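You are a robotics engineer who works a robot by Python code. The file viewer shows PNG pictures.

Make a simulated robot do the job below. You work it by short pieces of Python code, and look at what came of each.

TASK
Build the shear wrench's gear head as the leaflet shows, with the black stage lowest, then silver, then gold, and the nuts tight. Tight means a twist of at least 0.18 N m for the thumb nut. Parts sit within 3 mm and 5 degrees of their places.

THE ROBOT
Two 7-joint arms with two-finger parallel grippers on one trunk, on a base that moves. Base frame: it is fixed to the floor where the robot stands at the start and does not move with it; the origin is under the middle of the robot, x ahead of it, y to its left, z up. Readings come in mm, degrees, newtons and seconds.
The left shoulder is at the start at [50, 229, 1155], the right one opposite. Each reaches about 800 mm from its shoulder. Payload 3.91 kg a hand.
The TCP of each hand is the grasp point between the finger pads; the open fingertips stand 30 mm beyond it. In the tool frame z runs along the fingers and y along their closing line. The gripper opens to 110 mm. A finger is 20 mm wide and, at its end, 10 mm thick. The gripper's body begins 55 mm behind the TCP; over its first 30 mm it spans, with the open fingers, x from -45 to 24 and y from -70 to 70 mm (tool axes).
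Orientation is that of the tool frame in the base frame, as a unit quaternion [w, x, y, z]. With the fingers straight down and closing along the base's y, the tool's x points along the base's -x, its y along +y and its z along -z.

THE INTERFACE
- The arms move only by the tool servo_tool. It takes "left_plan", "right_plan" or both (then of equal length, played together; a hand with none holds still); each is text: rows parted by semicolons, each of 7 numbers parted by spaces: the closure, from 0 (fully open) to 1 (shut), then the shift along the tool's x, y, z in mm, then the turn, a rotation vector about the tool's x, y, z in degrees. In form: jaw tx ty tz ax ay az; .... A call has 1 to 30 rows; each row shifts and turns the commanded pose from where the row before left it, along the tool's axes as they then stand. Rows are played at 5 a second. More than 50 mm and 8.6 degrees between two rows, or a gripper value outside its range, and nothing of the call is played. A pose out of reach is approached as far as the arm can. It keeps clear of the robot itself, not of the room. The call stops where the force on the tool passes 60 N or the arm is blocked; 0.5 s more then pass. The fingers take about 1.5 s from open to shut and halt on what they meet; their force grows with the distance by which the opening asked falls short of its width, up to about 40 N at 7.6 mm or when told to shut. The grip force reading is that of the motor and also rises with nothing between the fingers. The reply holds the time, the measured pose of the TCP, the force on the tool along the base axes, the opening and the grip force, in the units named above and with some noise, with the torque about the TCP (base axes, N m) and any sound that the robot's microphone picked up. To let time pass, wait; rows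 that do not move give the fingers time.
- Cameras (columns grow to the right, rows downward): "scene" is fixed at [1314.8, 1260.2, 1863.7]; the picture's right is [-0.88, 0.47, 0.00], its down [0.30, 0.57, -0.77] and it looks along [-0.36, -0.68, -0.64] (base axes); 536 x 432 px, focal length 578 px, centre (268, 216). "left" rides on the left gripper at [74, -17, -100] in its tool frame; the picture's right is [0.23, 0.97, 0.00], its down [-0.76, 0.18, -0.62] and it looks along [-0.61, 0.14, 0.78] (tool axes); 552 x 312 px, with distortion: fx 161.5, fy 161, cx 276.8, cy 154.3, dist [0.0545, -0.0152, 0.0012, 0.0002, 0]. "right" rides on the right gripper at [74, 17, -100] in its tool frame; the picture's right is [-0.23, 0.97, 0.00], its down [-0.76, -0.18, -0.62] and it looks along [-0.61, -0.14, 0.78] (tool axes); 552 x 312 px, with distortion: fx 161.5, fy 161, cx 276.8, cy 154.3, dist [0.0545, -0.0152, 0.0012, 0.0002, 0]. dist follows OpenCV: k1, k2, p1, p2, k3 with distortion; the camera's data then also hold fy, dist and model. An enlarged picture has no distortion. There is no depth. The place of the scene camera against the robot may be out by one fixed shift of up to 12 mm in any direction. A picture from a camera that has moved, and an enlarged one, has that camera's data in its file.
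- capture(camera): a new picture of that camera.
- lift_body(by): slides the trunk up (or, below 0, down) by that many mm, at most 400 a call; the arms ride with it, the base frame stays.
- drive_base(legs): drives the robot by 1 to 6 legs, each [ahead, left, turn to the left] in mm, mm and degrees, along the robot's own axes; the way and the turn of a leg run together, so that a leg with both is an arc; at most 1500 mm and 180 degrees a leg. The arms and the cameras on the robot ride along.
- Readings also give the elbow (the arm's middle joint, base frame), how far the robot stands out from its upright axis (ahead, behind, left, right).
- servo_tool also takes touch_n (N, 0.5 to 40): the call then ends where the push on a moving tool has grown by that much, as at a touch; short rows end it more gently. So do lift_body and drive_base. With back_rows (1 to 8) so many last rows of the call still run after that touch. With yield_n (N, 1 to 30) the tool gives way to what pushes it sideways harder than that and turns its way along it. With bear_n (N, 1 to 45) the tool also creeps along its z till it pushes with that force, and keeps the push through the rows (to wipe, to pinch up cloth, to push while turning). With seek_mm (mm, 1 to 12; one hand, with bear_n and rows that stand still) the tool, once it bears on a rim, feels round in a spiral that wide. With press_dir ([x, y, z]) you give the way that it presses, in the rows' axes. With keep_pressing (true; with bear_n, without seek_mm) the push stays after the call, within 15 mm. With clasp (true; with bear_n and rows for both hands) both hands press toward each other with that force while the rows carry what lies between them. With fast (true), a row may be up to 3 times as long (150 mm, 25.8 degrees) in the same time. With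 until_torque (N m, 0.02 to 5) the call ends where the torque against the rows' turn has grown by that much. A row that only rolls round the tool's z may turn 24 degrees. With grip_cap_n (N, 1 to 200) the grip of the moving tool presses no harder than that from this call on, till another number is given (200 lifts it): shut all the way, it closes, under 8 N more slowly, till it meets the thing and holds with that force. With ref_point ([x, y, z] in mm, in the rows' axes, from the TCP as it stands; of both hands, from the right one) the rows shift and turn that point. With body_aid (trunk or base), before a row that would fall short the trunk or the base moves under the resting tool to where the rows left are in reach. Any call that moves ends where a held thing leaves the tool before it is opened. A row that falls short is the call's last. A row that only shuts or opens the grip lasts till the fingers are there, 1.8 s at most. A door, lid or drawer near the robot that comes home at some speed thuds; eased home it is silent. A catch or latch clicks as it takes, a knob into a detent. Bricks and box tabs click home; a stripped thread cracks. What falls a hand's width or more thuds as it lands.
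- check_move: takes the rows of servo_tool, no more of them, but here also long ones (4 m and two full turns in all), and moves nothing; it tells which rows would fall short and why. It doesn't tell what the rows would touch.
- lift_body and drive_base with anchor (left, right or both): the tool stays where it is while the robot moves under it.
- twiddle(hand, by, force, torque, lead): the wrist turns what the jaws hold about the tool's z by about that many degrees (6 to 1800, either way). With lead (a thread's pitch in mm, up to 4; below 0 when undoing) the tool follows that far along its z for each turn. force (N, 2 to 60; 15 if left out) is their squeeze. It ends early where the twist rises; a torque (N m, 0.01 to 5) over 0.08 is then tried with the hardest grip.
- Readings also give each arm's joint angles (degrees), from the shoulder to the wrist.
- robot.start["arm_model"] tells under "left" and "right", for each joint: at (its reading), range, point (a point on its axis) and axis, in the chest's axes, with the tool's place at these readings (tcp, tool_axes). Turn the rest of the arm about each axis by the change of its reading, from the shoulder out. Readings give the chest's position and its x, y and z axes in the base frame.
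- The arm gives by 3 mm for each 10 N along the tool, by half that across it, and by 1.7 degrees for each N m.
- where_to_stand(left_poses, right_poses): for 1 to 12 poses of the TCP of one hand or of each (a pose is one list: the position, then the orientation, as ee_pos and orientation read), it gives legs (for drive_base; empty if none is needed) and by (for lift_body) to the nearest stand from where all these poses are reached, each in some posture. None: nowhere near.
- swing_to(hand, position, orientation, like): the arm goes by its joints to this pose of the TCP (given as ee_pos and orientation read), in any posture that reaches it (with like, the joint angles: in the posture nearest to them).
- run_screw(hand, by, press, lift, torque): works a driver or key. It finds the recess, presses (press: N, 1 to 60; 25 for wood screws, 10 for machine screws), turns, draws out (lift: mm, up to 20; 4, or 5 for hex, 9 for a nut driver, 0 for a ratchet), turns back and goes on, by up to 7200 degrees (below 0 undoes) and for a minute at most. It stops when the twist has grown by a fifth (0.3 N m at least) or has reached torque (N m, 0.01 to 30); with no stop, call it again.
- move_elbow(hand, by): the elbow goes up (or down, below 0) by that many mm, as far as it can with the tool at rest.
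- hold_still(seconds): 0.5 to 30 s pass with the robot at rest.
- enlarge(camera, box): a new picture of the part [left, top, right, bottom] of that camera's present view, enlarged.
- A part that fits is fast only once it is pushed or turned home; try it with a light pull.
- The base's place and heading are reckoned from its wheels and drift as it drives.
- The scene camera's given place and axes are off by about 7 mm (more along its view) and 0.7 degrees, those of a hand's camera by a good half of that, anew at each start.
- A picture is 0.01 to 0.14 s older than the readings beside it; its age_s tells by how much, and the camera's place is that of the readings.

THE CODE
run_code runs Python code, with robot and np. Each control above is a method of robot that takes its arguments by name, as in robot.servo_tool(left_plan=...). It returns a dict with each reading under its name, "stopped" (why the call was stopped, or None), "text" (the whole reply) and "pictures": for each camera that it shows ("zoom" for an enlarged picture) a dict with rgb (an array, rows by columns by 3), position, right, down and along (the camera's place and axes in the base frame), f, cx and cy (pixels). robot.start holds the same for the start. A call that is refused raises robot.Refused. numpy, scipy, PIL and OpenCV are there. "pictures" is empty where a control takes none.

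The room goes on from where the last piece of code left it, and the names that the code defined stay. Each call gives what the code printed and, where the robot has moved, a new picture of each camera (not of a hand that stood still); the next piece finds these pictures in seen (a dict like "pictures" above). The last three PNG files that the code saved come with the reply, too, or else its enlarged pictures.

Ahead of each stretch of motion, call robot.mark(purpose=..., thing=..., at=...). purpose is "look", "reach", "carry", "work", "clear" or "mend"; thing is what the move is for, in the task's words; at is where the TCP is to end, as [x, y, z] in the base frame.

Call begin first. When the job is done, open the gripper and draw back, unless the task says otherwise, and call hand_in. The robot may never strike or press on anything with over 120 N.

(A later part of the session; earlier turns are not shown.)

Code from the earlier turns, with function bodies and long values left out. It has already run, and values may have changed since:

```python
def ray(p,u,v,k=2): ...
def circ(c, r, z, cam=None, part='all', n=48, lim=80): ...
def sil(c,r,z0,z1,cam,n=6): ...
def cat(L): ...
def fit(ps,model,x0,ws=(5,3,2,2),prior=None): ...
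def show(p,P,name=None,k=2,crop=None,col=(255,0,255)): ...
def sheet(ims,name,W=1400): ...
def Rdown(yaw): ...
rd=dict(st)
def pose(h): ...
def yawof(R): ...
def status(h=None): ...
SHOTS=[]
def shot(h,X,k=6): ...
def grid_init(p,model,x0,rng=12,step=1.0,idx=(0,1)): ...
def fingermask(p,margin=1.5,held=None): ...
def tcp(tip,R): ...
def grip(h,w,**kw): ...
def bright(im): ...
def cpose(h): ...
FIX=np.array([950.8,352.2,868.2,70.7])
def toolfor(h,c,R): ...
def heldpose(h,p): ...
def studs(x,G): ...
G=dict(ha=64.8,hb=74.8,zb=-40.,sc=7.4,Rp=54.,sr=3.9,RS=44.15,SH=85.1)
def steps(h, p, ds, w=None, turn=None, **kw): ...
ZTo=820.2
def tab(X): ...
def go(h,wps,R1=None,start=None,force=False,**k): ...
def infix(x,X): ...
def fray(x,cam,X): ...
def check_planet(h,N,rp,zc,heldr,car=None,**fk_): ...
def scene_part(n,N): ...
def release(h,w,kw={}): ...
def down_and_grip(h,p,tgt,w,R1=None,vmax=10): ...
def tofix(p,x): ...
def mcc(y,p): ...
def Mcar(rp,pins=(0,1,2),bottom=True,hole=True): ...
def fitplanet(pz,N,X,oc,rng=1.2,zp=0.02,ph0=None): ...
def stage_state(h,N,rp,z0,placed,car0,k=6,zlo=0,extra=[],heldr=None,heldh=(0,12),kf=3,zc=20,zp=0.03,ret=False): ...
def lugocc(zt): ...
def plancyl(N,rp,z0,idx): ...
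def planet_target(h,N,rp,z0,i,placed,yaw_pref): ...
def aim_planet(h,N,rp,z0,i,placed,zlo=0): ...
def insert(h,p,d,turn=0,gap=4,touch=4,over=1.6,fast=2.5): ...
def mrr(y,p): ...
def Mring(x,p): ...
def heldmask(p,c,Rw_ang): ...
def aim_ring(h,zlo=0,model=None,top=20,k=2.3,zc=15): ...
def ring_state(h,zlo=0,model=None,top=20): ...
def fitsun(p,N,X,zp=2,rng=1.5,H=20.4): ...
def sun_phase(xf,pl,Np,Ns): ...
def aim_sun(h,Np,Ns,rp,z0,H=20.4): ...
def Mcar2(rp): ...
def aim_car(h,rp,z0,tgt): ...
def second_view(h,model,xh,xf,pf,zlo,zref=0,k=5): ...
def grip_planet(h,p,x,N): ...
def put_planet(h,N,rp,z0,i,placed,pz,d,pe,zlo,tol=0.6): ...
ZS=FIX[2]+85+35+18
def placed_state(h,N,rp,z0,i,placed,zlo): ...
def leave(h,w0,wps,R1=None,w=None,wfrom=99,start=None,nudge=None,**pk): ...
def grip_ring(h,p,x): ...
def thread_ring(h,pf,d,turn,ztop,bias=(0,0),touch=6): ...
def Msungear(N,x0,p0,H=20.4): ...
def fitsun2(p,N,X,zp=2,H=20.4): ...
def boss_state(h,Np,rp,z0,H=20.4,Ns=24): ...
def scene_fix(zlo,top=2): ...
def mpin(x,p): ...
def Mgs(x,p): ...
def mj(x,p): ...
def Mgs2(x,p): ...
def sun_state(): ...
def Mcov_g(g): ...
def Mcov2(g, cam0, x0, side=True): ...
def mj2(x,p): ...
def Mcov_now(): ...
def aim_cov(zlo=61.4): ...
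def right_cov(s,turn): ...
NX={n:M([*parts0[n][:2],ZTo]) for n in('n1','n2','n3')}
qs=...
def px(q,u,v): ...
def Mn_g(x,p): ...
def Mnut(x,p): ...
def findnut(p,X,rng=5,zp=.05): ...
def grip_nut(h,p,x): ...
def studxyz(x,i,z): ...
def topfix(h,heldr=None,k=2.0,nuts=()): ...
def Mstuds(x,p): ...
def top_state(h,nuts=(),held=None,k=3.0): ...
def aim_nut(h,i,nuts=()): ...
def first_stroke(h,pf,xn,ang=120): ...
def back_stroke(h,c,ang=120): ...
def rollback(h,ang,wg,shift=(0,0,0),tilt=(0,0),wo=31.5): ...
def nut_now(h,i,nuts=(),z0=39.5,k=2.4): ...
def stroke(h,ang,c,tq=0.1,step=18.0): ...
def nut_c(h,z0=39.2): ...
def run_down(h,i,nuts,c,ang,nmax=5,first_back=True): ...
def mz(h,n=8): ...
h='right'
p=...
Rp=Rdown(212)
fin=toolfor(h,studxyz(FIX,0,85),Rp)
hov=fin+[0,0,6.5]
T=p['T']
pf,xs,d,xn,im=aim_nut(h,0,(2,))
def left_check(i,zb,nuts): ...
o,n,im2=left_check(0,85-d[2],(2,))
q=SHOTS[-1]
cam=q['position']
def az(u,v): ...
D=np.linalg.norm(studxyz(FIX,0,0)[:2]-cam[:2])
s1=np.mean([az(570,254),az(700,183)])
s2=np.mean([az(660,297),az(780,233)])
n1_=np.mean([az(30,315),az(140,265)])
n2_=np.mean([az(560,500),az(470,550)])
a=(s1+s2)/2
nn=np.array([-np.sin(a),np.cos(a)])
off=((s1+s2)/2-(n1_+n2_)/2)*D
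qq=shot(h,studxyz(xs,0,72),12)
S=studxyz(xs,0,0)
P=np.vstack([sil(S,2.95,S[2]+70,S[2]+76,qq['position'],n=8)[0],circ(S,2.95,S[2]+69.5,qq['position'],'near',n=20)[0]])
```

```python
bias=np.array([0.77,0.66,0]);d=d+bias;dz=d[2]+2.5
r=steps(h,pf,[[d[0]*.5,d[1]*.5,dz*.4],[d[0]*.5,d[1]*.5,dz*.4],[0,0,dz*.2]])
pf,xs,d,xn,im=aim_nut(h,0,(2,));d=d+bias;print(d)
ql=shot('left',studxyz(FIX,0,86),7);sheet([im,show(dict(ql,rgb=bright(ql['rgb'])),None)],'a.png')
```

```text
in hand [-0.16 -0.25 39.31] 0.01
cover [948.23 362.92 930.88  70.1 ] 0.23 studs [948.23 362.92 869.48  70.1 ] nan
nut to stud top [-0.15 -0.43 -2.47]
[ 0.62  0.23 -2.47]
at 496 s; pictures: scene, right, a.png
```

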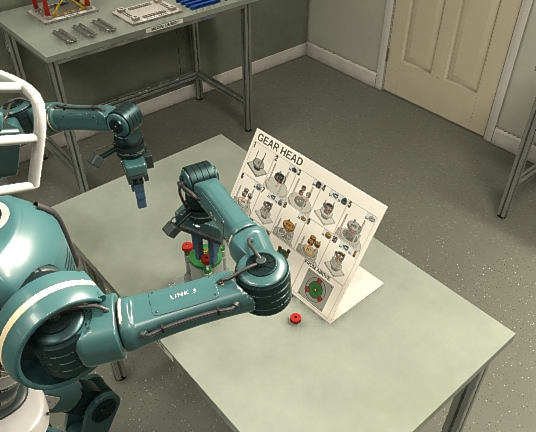

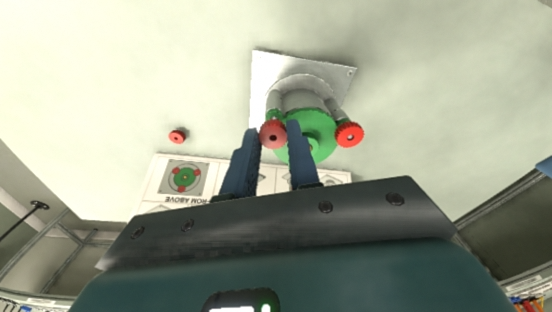

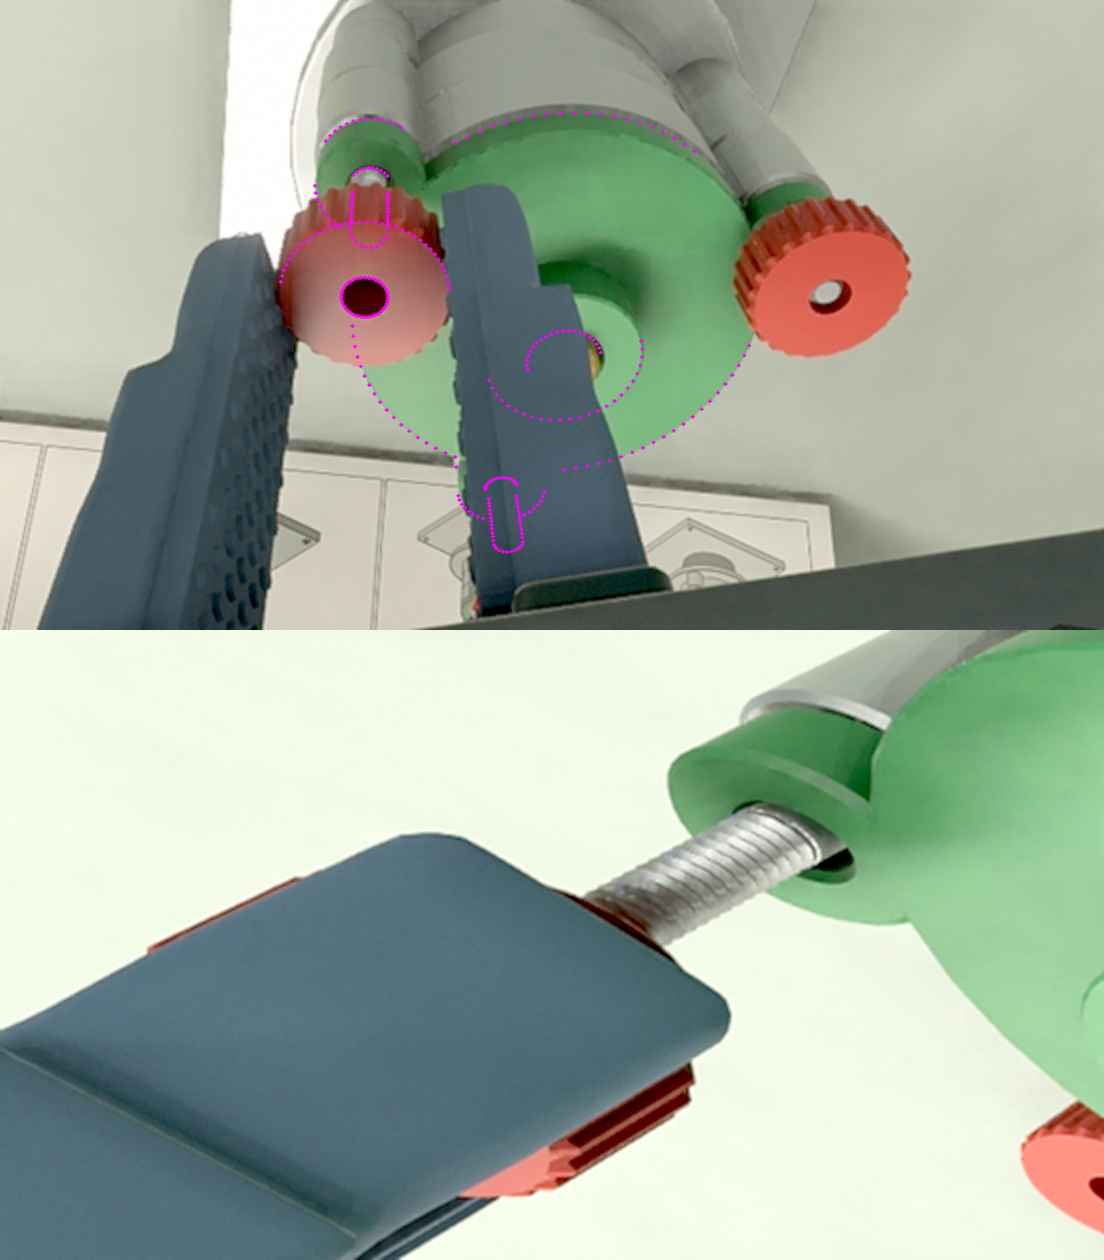

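```python
q=ql;cam=q['position']
s1=np.mean([az(610,256),az(730,186)]);s2=np.mean([az(690,304),az(810,236)]);n1_=np.mean([az(170,307),az(280,254)]);n2_=np.mean([az(680,478),az(590,536)])
print('stud width %.2f nut width %.2f'%((s1-s2)*D,(n1_-n2_)*D));off=((s1+s2)/2-(n1_+n2_)/2)*D
print('nut to stud along',nn,'%.2f'%off,'right says %.2f'%(d[:2]@nn))
d[:2]+=nn*np.clip(off-d[:2]@nn,-.8,.8)*.7;print(d)
r=steps(h,pf,[[d[0],d[1],-0.8]]+[[0,0,-1.2]]*12,touch_n=4);status(h)
pf,xs,d,xn,im=aim_nut(h,0,(2,));sheet([im],'a.png')
```

```text
stud width -5.78 nut width -25.68
nut to stud along [-0.89 -0.46] -0.34 right says -0.66
[ 0.42  0.13 -2.47]
right [964.3 405.7 982.8] yaw -148.09 tilt [-0.14  0.08] F [-0.1, -0.6, -0.1] M [-0.02, 0.01, 0.0] w 25.1 27.9 q [  94   28  -92  106  -86   89 -123]
t 499.7 base [1384.2, 413.7, -169.7] chest [1384.2, 415.8, 1155.0] stopped stopped in row 13 (right hand): the force on the tool changed by as much as was asked; the commanded pose now lies on the row's line, as far along as the tool got
in hand [-0.18 -0.21 39.36] 0.01
cover [951.38 364.28 933.13  71.26] 0.44 studs [951.38 364.28 871.73  71.26] nan
nut to stud top [ 0.67  1.07 12.89]
at 500 s; pictures: scene, right, a.png
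```

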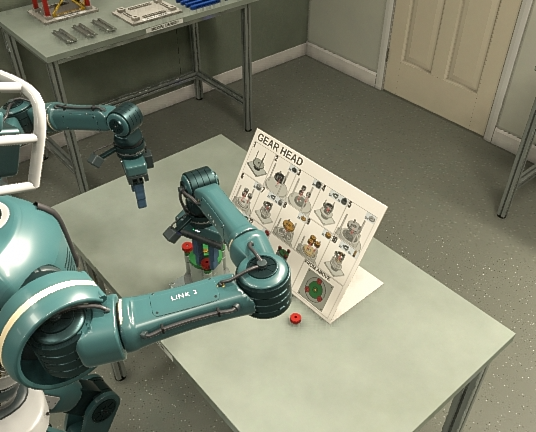

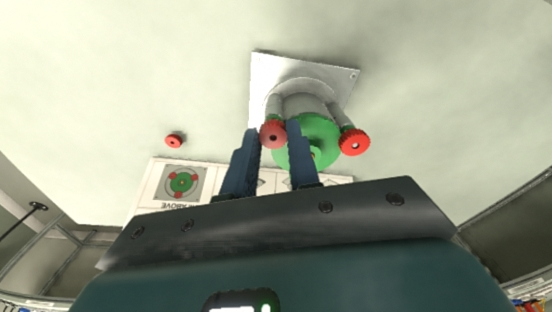

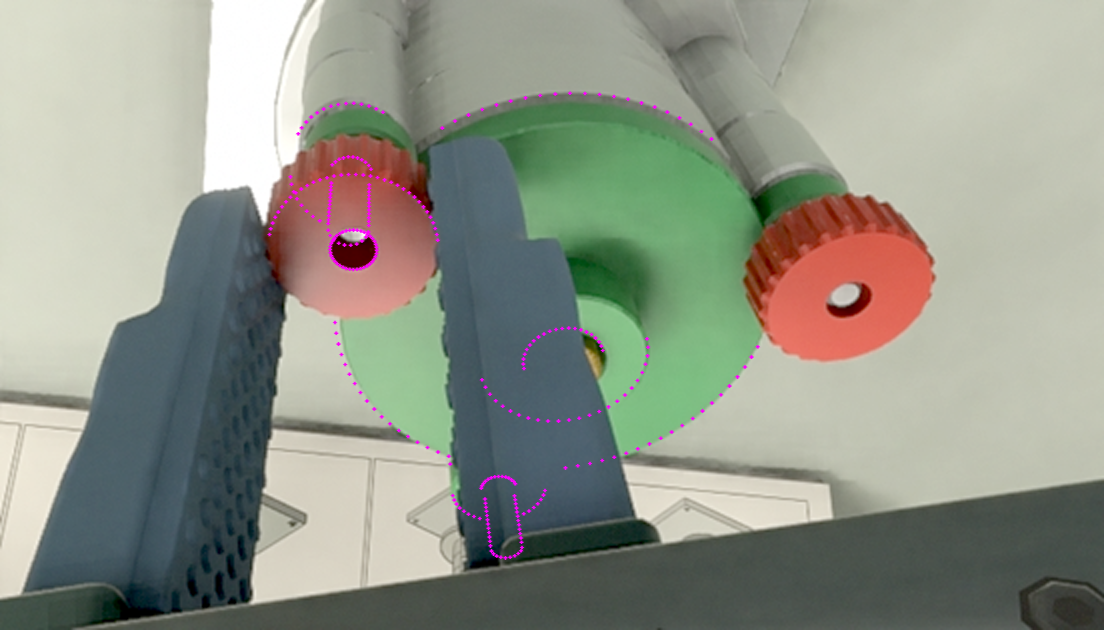

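```python
BI={'left':np.array([.2,-.1]),'right':np.array([0,.2])};WG={'left':22,'right':22.8}
def run_down(h,c,ang,nmax=5,first_back=True):
    tot=0
    for k in range(nmax):
        if first_back or k:
            sh=np.r_[c[:2]+BI[h],c[2]-39.1];sh=np.clip(sh,-1.6,1.6) if np.linalg.norm(sh)>.8 else np.zeros(3)
            r=rollback(h,ang,WG[h],shift=sh)
            if r['stopped']: print(r['stopped']);return r,c
            c=nut_c(h);print('regrip',c,'w',rd[h+'_gripper_width'],rd[h+'_finger_force'],rd[h+'_contact_force'])
            if np.hypot(*c[:2])>2.2 or not 36.5<c[2]<42: return r,c
        r=stroke(h,ang,c[:2]+BI[h]);c=nut_c(h)
        print(k,pose(h)[0],'yaw %.1f'%yawof(pose(h)[1]),'F',rd[h+'_contact_force'],'M',rd[h+'_moment'],'c',c,r['stopped'])
        if r['stopped']: break
    return r,c
robot.mark(purpose='work',thing='thumb nut',at=[float(v) for v in pf['T']-[0,0,4.4]])
c=pf['R'].T@(xn-pf['T'])
r,c=run_down(h,c,285,nmax=2,first_back=False);status(h)
sheet([show(shot(h,pose(h)[0]-[0,0,23],5),None)],'a.png')
```

```text
0 [964.  406.9 981.8] yaw -73.2 F [0.2, -0.4, -0.3] M [0.02, -0.01, 0.04] c [-0.02 -0.22 39.06] None
regrip [ 0.2  -0.23 40.25] w 25.0 11.3 [-2.6, 2.3, -0.3]
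1 [964.7 406.4 981.5] yaw -73.0 F [1.9, -1.7, -0.4] M [-0.02, -0.01, 0.05] c [ 0.17 -0.2  40.09] None
right [964.7 406.4 981.5] yaw -73.01 tilt [ 0.09 -0.07] F [1.9, -1.7, -0.4] M [-0.02, -0.01, 0.05] w 25.0 11.2 q [ 101   27 -100  106  -82   83  161]
t 510.8 base [1384.2, 413.6, -169.7] chest [1383.8, 414.7, 1155.1] stopped None
at 511 s; pictures: scene, right, a.png
```

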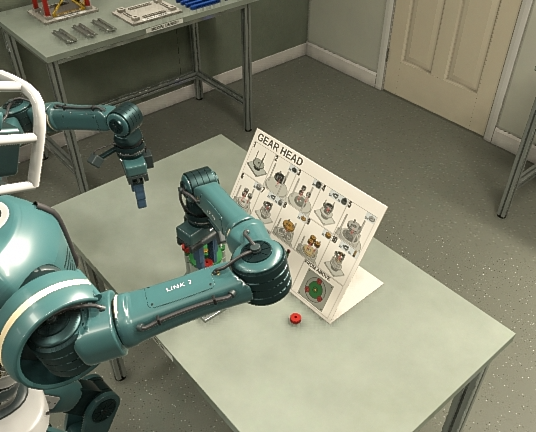

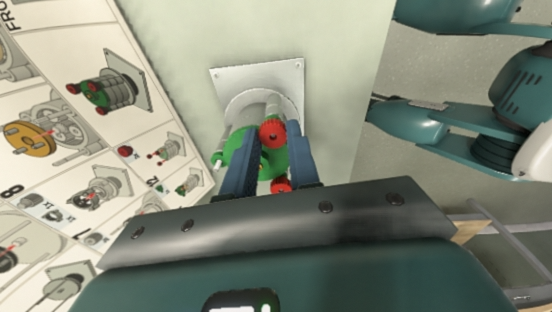

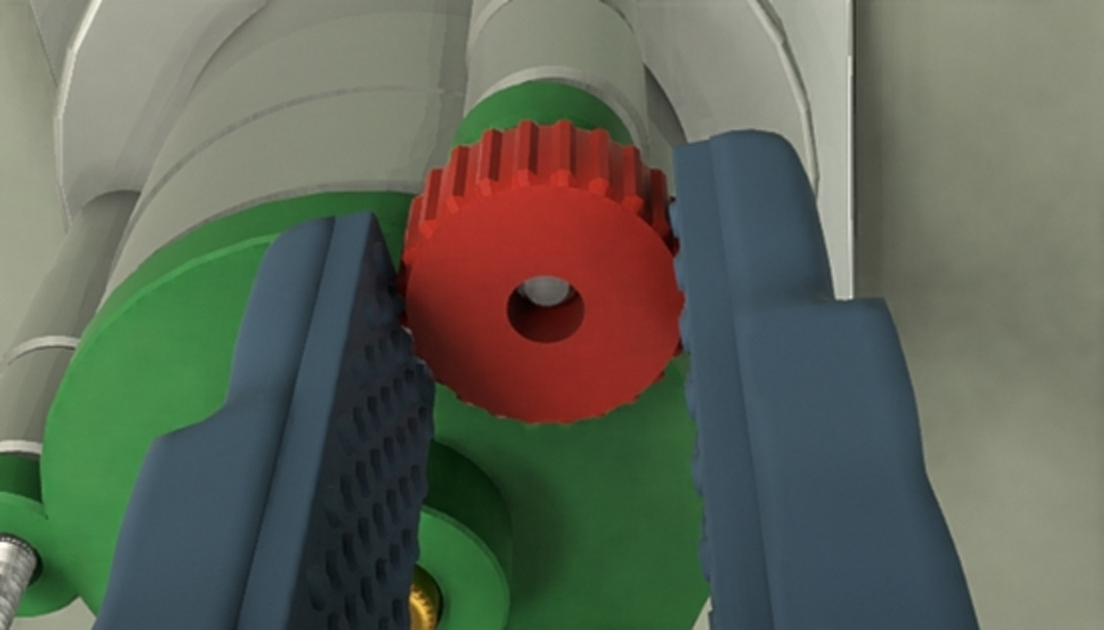

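```python
r,c=run_down(h,c,285,nmax=5);status(h)
sheet([show(shot(h,pose(h)[0]-[0,0,23],5),None)],'a.png')
```

```text
regrip [-0.19 -0.3  39.93] w 24.2 5.4 [-0.2, 0.5, 0.9]
0 [964.8 405.6 981. ] yaw -73.2 F [0.9, -0.2, 0.6] M [0.01, -0.03, -0.01] c [-0.52 -0.23 39.87] None
regrip [ 0.03 -0.32 39.23] w 25.3 11.6 [0.0, -0.5, -0.3]
1 [964.5 405.7 979.1] yaw -72.9 F [-0.7, -0.8, -2.3] M [-0.04, 0.02, -0.05] c [-0.06 -0.24 39.37] None
regrip [-0.82 -0.3  41.8 ] w 25.0 11.8 [1.6, 2.4, 2.6]
2 [963.5 405.9 980.8] yaw -72.9 F [2.2, 2.7, -0.1] M [0.02, -0.04, 0.05] c [-1.72 -0.25 40.64] None
regrip [ 1.03 -0.21 39.56] w 25.1 11.6 [-0.5, 3.5, 0.5]
3 [964.6 406.4 979.7] yaw 143.4 F [0.1, -0.7, 0.3] M [0.02, 0.02, 0.0] c [ 0.53 -0.1  39.23] stopped in row 5 (right hand): the torque grew by the amount asked; the commanded pose is now the measured one
right [964.6 406.4 979.7] yaw 143.39 tilt [-0.29  0.58] F [0.1, -0.7, 0.3] M [0.02, 0.02, 0.0] w 24.0 6.7 q [ 94  28 -93 106 -87  88 -55]
t 540.7 base [1384.2, 413.6, -169.7] chest [1383.5, 415.4, 1156.1] stopped stopped in row 5 (right hand): the torque grew by the amount asked; the commanded pose is now the measured one
at 541 s; pictures: scene, right, a.png
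```

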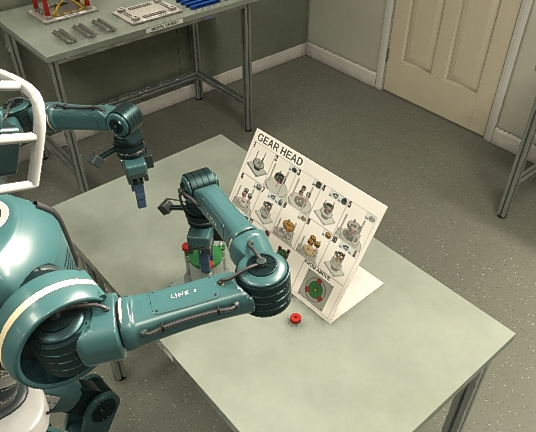

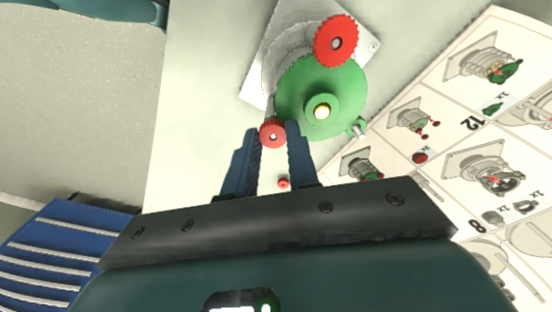

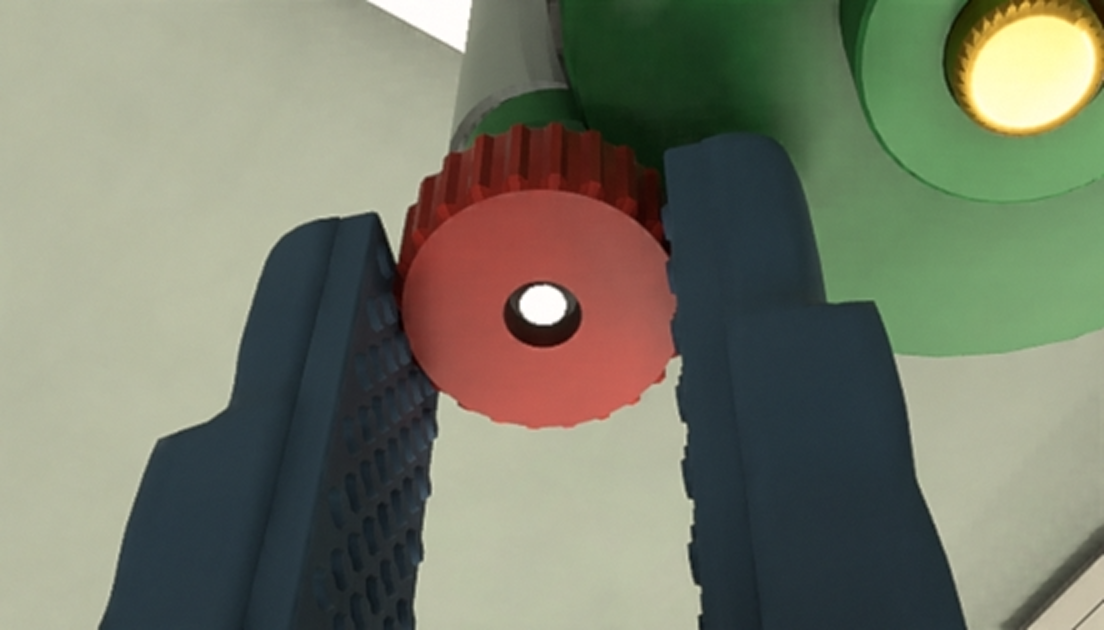

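```python
def tighten(h,c,goal=0.29):
    r=grip(h,16.5 if h=='right' else 15.5);ims=[shot(h,pose(h)[0]-[0,0,23],6)['rgb']];ang=26;y0=yawof(pose(h)[1])
    for k in range(4):
        r=stroke(h,ang,c[:2]+BI[h],tq=0.38 if k==0 else 0.25,step=2.0);m=rd[h+'_moment'][2]
        print('turned %.1f'%((y0-yawof(pose(h)[1]))%360),'M',rd[h+'_moment'],'F',rd[h+'_contact_force'],'w',rd[h+'_gripper_width'],rd[h+'_finger_force'],r['stopped'])
        ims.append(shot(h,pose(h)[0]-[0,0,23],6)['rgb'])
        if r['stopped'] or m>=goal-.015: break
        ang=float(np.clip((goal+.02-m)/0.0095,4,20))
    return ims
ims=tighten(h,c);sheet(ims,'a.png')
```

```text
turned 25.2 M [-0.03, -0.04, 0.34] F [2.1, -1.5, 0.4] w 23.3 37.3 None
at 545 s; pictures: scene, right, a.png
```

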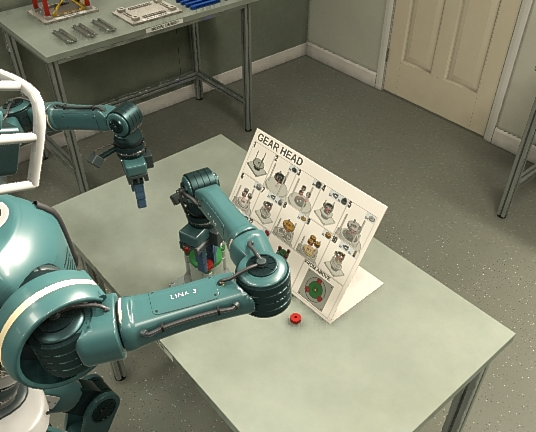

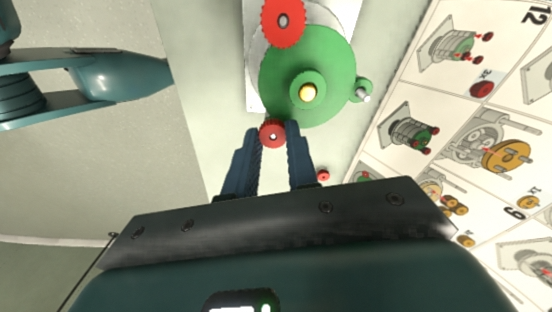

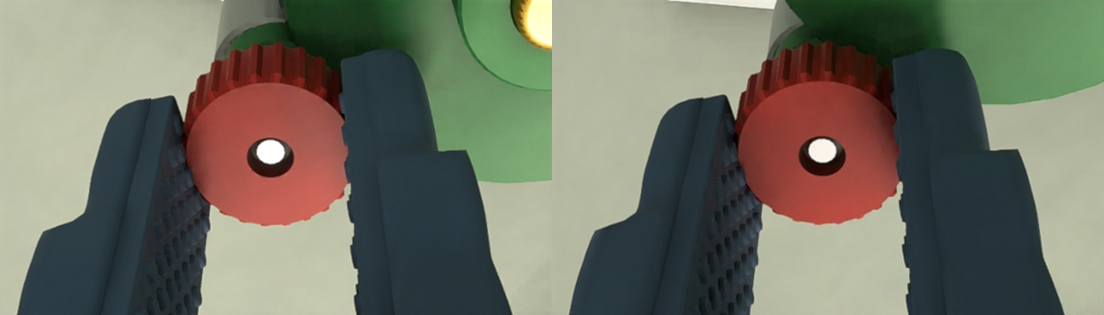

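```python
x,e=findnut(qs['right','n3'],NX['n3']-[0,0,.2],7);print(x,e)
T,R=cpose(h);Rg=Rdown(172);tg=tcp(x[:3]+[0,0,8.5],Rg)
robot.mark(purpose='reach',thing='thumb nut',at=[float(v) for v in tg])
r=leave(h,31.5,[np.r_[T[:2],ZS+6],np.r_[tg[:2]+[8,0],ZS+2],tg+[0,0,25]],Rg,w=42,start=(T,R),blend=[14,55],rf=(.2,.8));status(h)
p=fingermask(shot(h,x[:3]+[0,0,12],6),0.5);x,e=findnut(p,x[:3],6,zp=1);print(x,e,p['R'].T@(x[:3]-p['T']))
ims=[show(p,Mnut(x,p)[0],k=1)]
if e<.4 and abs(x[2]-ZTo)<2.5: p,im=grip_nut(h,p,x);ims.append(im)
ims.append(show(shot('left',FIX[:3]+[0,0,70],4.5),None));sheet(ims,'a.png')
```

```text
[819.46 548.79 820.  ] 0.24237772085281312
right [822.1 549.5 881.5] yaw 171.05 tilt [-0.43  0.38] F [-0.2, 0.0, -0.1] M [-0.02, 0.02, 0.03] w 42.3 0.0 q [  83   41  -95   82  -94   80 -119]
t 548.8 base [1384.2, 413.7, -169.7] chest [1383.7, 415.6, 1158.5] stopped None
[820.86 549.39 819.89] 0.013256203763153734 [-0.7   0.65 62.86]
right [819.6 548.3 859.3] yaw 171.05 tilt [-0.43  0.38] F [0.2, 0.0, -0.5] M [0.03, 0.01, -0.01] w 23.4 23.5 q [  81   40  -96   81  -96   78 -119]
t 551.1 base [1384.2, 413.7, -169.7] chest [1383.7, 415.6, 1158.5] stopped None
in hand [-0.26 -0.19 39.29] 0.01
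at 551 s; pictures: scene, right, a.png
```

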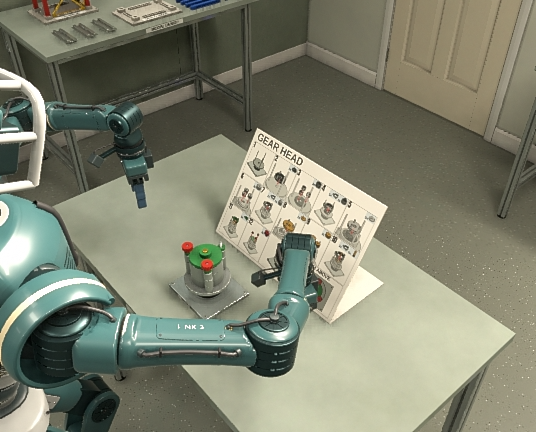

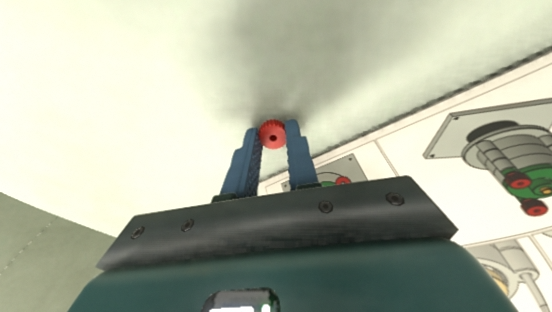

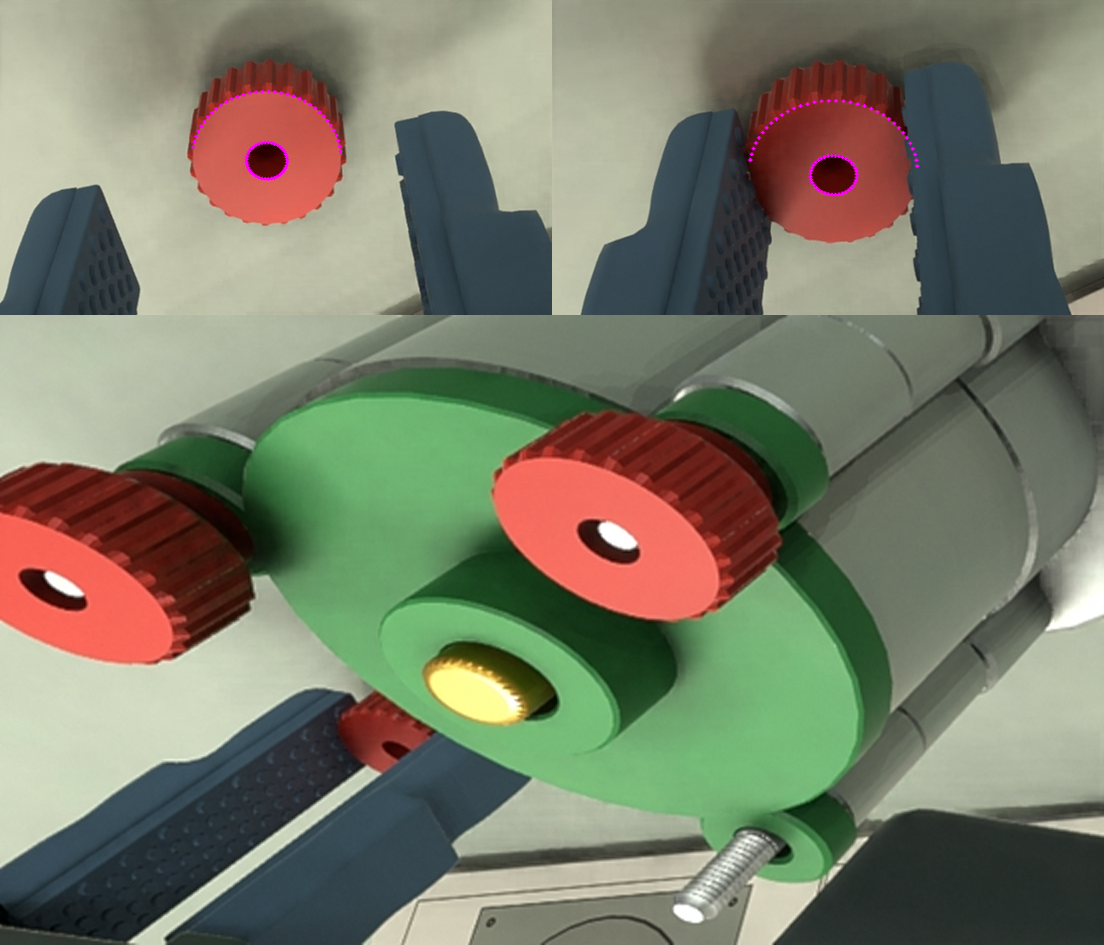

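```python
Rp=Rdown(208);fin=toolfor(h,studxyz(FIX,1,85),Rp);hov=fin+[0,0,6.5];print(fin)
robot.mark(purpose='carry',thing='thumb nut',at=[float(v) for v in fin-[0,0,10.5]])
T=p['T']
r=go(h,[np.r_[T[:2]+[10,0],hov[2]+16],hov+[0,0,16],hov],Rp,start=(T,p['R']),blend=[55,14],rf=(.15,.8));status(h)
def M2n(x,p): return cat([Mnut(np.r_[studs(x,G)[j],x[2]+70.1],p) for j in(0,2)])
def aim_last(h):
    p=fingermask(shot(h,pose(h)[0]-[0,0,23],6),0.3);c,a,_=heldpose(h,p);xn,e=findnut(p,c,1.5,zp=.4);print('in hand',p['R'].T@(xn-p['T']),'%.2f'%e)
    pf,xs,P=top_state(h,(0,2),xn,k=2.2)
    x2,e2=fit(pf,M2n,grid_init(pf,M2n,FIX,3,.33),ws=(4,3,2,1.5));print('by nuts',x2,'%.2f'%e2)
    d1=studxyz(xs,1,85)-xn;d2=studxyz(x2,1,85)-xn;print('to stud top: by cover',d1,'by nuts',d2)
    return pf,d1,d2,xn,show(dict(pf,rgb=bright(pf['rgb'])),np.vstack([P,M2n(x2,pf)[0],Mnut(xn,pf)[0]]))
pf,d1,d2,xn,im=aim_last(h);ql=shot('left',studxyz(FIX,1,86),7);sheet([im,show(dict(ql,rgb=bright(ql['rgb'])),None)],'a.png');print(rd["right joints allow a turn about the tool's z of"])
```

```text
[906.9  356.44 993.59]
right [907.7 359.6 998.2] yaw -151.87 tilt [ 0.08 -0.33] F [-0.1, 1.3, -1.0] M [0.0, -0.03, 0.0] w 23.4 23.2 q [  95   18  -91   86  -85   91 -129]
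t 554.1 base [1384.2, 413.7, -169.7] chest [1384.0, 414.2, 1154.3] stopped None
in hand [-0.62 -0.44 39.65] 0.02
cover [948.55 364.04 930.38  68.37] 0.27 studs [948.55 364.04 868.98  68.37] nan
by nuts [949.24 364.67 869.11  70.23] 0.04
to stud top: by cover [-1.87 -1.98 -5.82] by nuts [-0.95 -2.76 -5.69]
[300.0, -40.0]
at 554 s; pictures: scene, right, a.png
```

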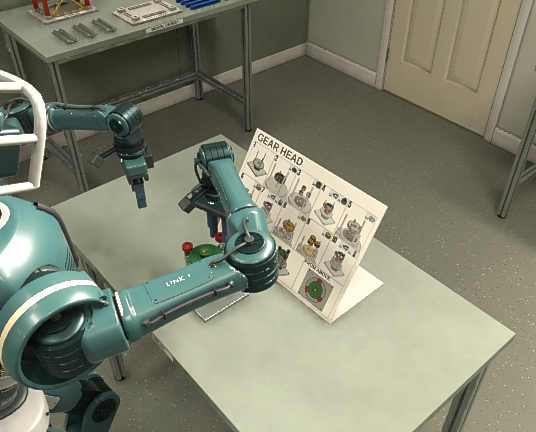

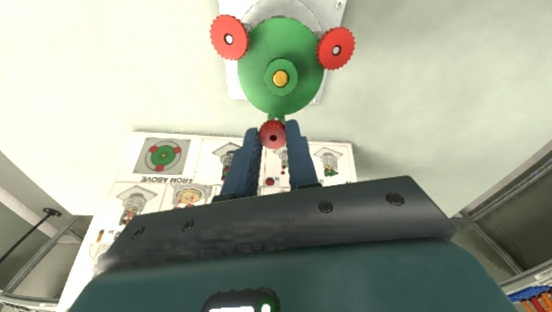

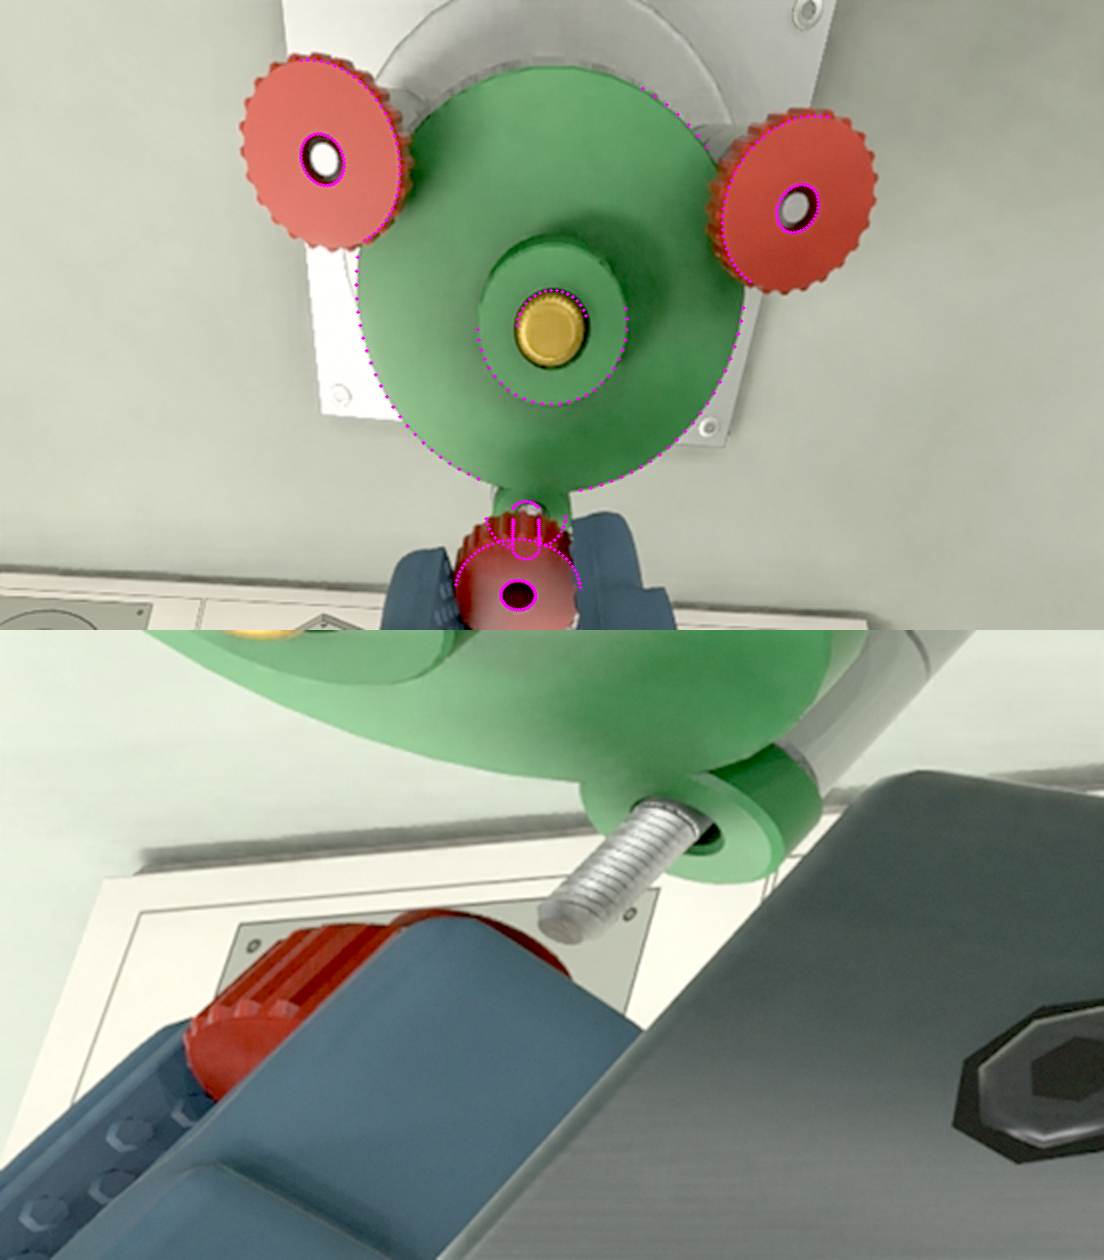

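```python
def side(q_,se1,se2,ne):
    global q
    q=q_;D=np.linalg.norm(studxyz(FIX,1,0)[:2]-q['position'][:2])
    s1=np.mean([az(*v) for v in se1]);s2=np.mean([az(*v) for v in se2]);n1=np.mean([az(*v) for v in ne]);a=(s1+s2)/2
    nc=n1+np.sign(s2-s1)*12.87/D;nn=np.array([-np.sin(a),np.cos(a)]);print('stud width %.2f'%((s2-s1)*D),'nut to stud along',nn,'%.2f'%((a-nc)*D));return nn,(a-nc)*D
nn,off=side(ql,[(565,252),(625,187)],[(615,286),(685,214)],[(205,385),(275,318)]);print('right says',d2[:2]@nn)
d=d2.copy();d[:2]+=nn*np.clip(off-d[:2]@nn,-.8,.8)*.5;dz=d[2]+2.3
r=steps(h,pf,[[d[0]*.5,d[1]*.5,dz*.4],[d[0]*.5,d[1]*.5,dz*.4],[0,0,dz*.2]])
pf,d1,d2,xn,im=aim_last(h);ql=shot('left',studxyz(FIX,1,86),7);sheet([im,show(dict(ql,rgb=bright(ql['rgb'])),None)],'a.png')
```

```text
stud width 5.42 nut to stud along [-0.73 -0.68] 2.19
right says 2.57348032209747
in hand [-0.63 -0.41 39.63] 0.09
cover [948.47 363.   930.29  70.95] 0.23 studs [948.47 363.   868.89  70.95] nan
by nuts [949.19 363.69 869.13  70.24] 0.04
to stud top: by cover [-0.08 -0.9  -2.89] by nuts [ 0.55  0.32 -2.65]
at 555 s; pictures: scene, right, a.png
```

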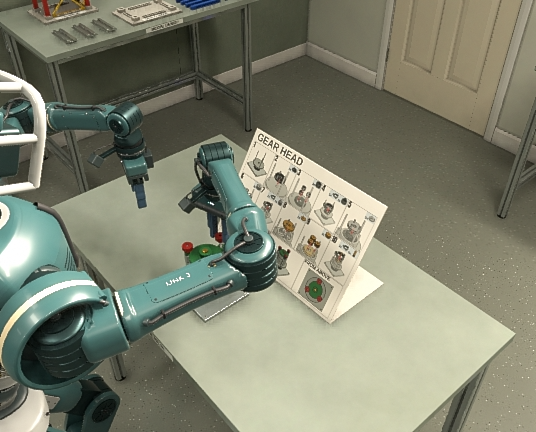

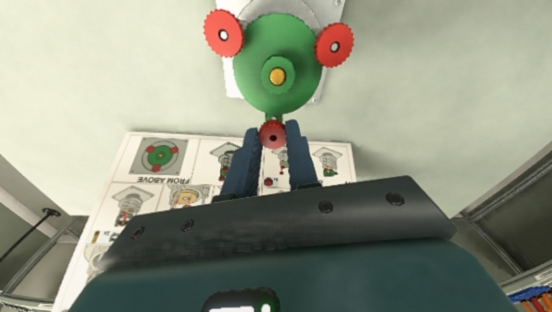

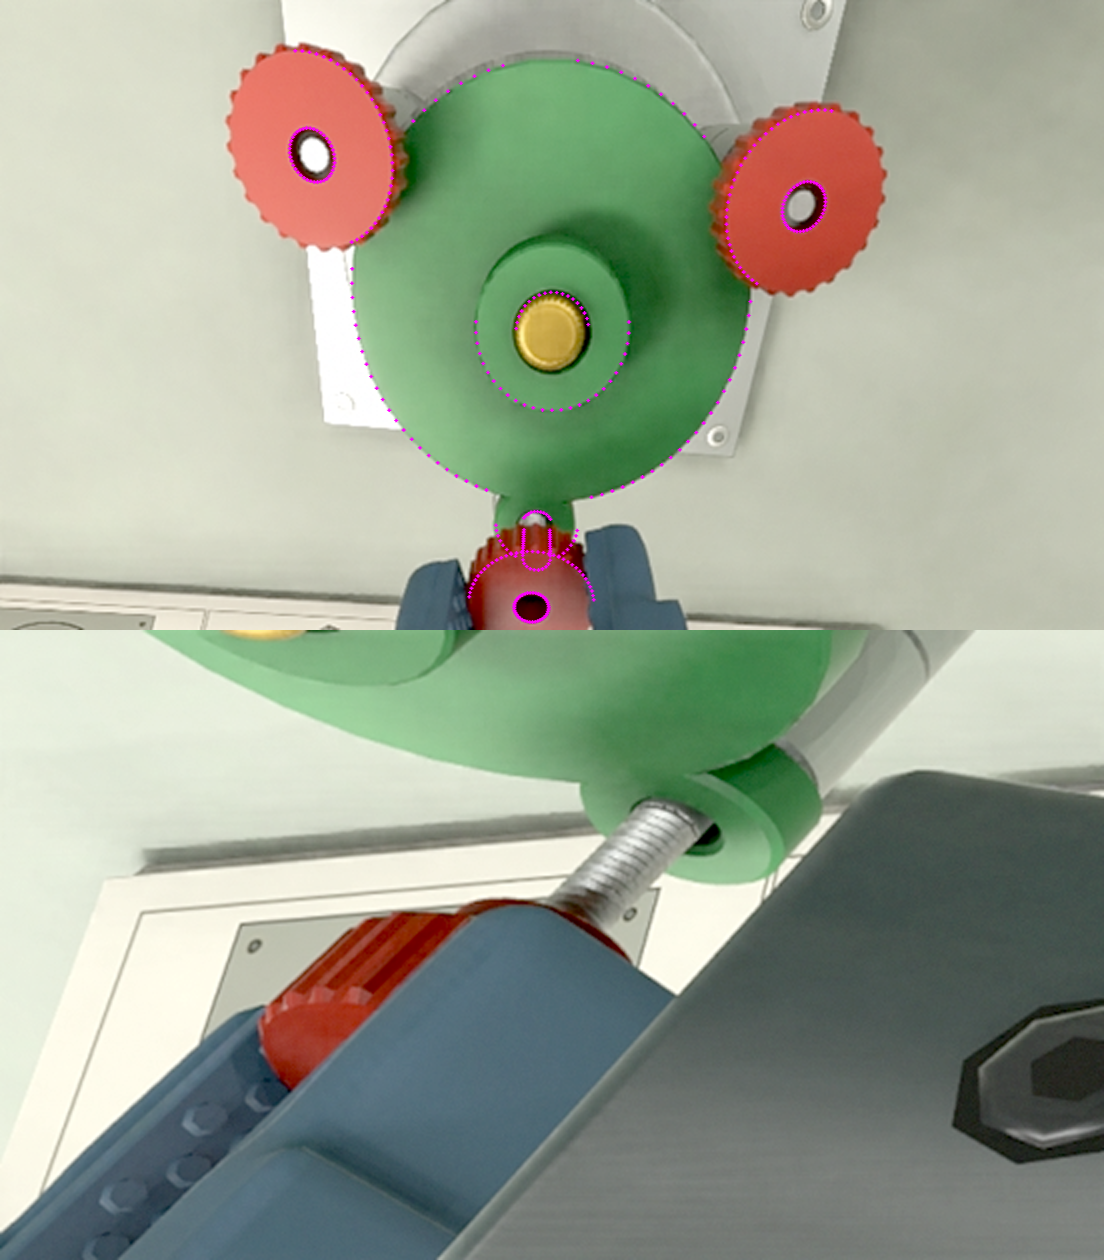

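```python
nn,off=side(ql,[(565,252),(625,187)],[(615,286),(685,214)],[(278,372),(348,302)]);print('right says',d2[:2]@nn)
d=d2.copy();d[:2]+=nn*np.clip(off-d[:2]@nn,-.8,.8)*.4;print(d)
r=steps(h,pf,[[d[0],d[1],-0.8]]+[[0,0,-1.2]]*12,touch_n=4);status(h)
pf,d1,d2,xn,im=aim_last(h);sheet([im],'a.png')
```

```text
stud width 5.43 nut to stud along [-0.73 -0.68] -0.84
right says -0.6232360460851246
[ 0.61  0.38 -2.65]
right [906.7 355.8 982.3] yaw -151.87 tilt [ 0.08 -0.33] F [-1.0, -1.4, 2.0] M [-0.03, 0.0, -0.02] w 23.4 23.5 q [  94   18  -92   86  -86   90 -129]
t 558.0 base [1384.1, 413.6, -169.7] chest [1384.0, 413.9, 1154.3] stopped None
in hand [-0.3 -0.3 39.3] 0.24
cover [948.94 362.88 930.18  73.43] 0.25 studs [948.94 362.88 868.78  73.43] nan
by nuts [949.63 363.57 869.15  70.25] 0.02
to stud top: by cover [-0.32 -3.17 10.25] by nuts [-0.13 -0.08 10.61]
at 558 s; pictures: scene, right, a.png
```

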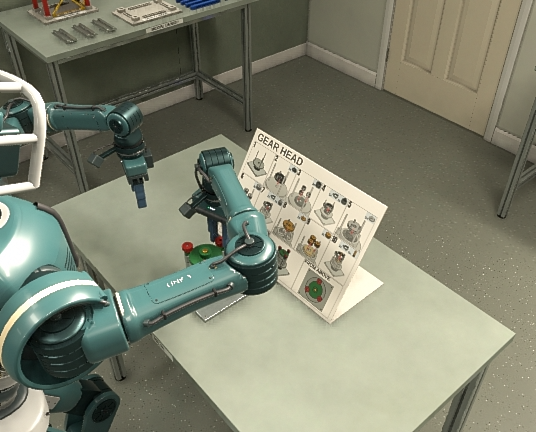

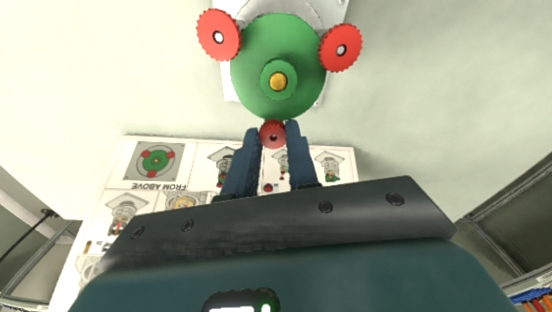

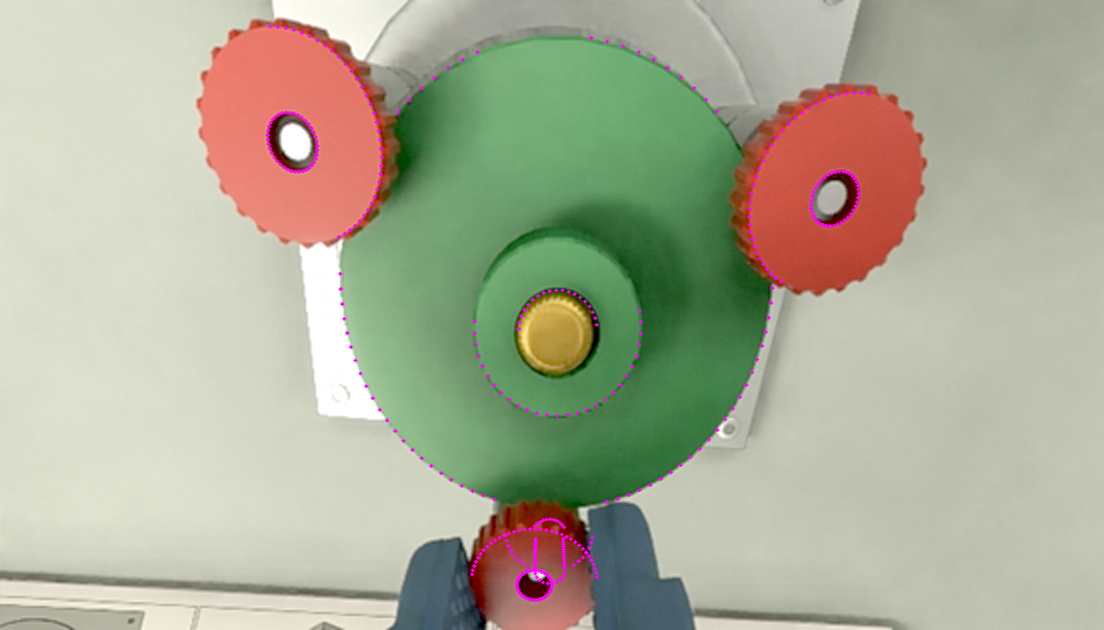

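```python
robot.mark(purpose='work',thing='thumb nut',at=[float(v) for v in pf['T']-[0,0,4.3]])
c=pf['R'].T@(xn-pf['T']);WG['right']=22.3
r,c=run_down(h,c,285,nmax=6,first_back=False);status(h)
sheet([show(shot(h,pose(h)[0]-[0,0,23],5),None)],'a.png')
```

```text
0 [906.6 356.6 981.4] yaw -76.9 F [0.3, 0.1, 0.2] M [0.0, 0.0, 0.01] c [-0.39 -0.2  39.31] None
regrip [-0.91 -0.26 38.86] w 24.8 12.0 [0.1, -1.8, -0.7]
1 [906.  358.4 980.7] yaw -77.1 F [2.7, 2.1, 0.9] M [0.07, 0.01, 0.02] c [-2.49 -0.27 39.11] None
regrip [ 0.26 -0.29 39.28] w 25.0 11.5 [-0.4, 0.3, -0.2]
2 [905.8 357.3 980.5] yaw -76.9 F [1.9, 2.0, 0.1] M [-0.01, -0.05, 0.0] c [-0.48 -0.31 39.41] None
regrip [ 0.51 -0.36 40.75] w 25.0 15.6 [-0.7, -0.1, 1.0]
3 [906.  355.7 979.8] yaw -76.9 F [-0.6, -3.5, -0.3] M [-0.05, 0.0, 0.05] c [ 0.57 -0.29 40.82] None
regrip [-0.81 -0.35 39.93] w 24.2 8.4 [0.2, 0.3, -0.1]
4 [906.8 357.4 979.7] yaw -76.9 F [1.6, 3.0, -0.4] M [0.08, 0.03, 0.01] c [-1.36 -0.23 39.93] None
regrip [-0.06 -0.34 39.63] w 24.9 12.1 [0.1, -0.9, -0.2]
5 [905.8 357.6 979. ] yaw 156.2 F [0.3, 1.0, 0.1] M [0.07, -0.03, -0.02] c [ 0.08 -0.17 39.37] stopped in row 4 (right hand): the torque grew by the amount asked; the commanded pose is now the measured one
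right [905.8 357.6 979. ] yaw 156.23 tilt [0.02 0.11] F [0.3, 1.0, 0.1] M [0.07, -0.03, -0.02] w 23.8 6.0 q [ 92  17 -92  86 -88  90 -77]
t 598.5 base [1384.2, 413.6, -169.7] chest [1384.6, 414.7, 1158.7] stopped stopped in row 4 (right hand): the torque grew by the amount asked; the commanded pose is now the measured one
at 599 s; pictures: scene, right, a.png
```

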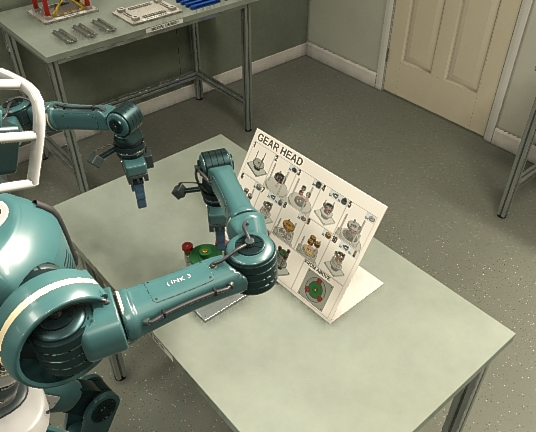

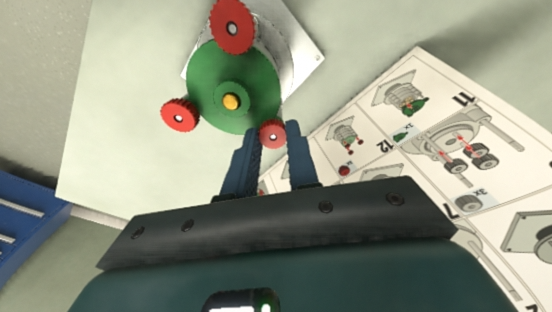

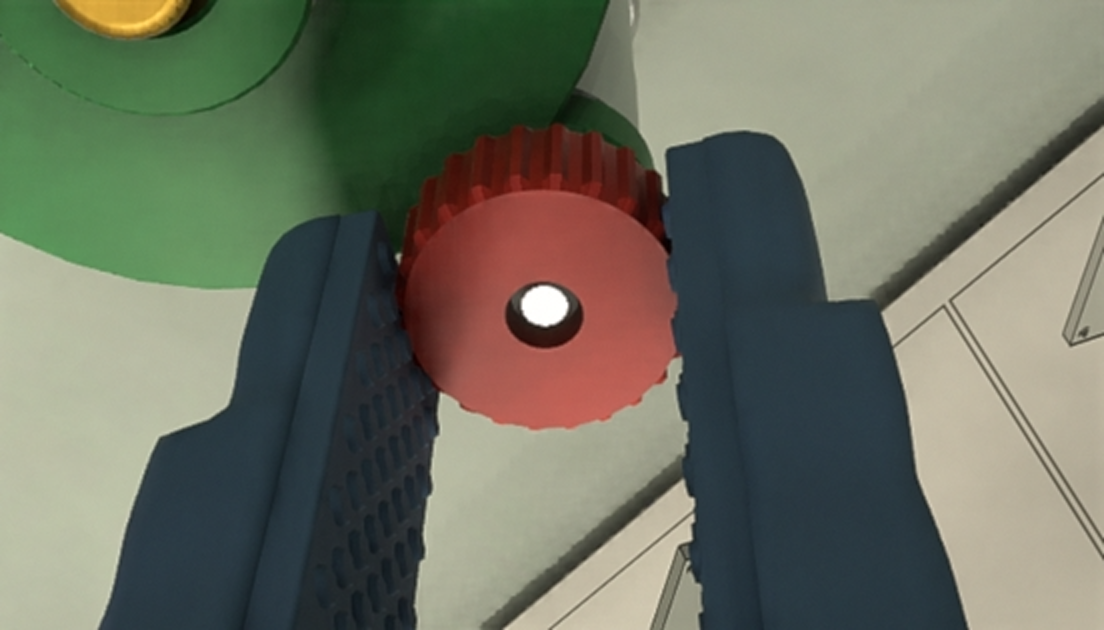

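```python
ims=tighten(h,c);sheet(ims,'a.png')
```

```text
turned 25.6 M [-0.04, 0.04, 0.31] F [2.1, 2.1, -1.0] w 23.1 37.9 None
at 603 s; pictures: scene, right, a.png
```

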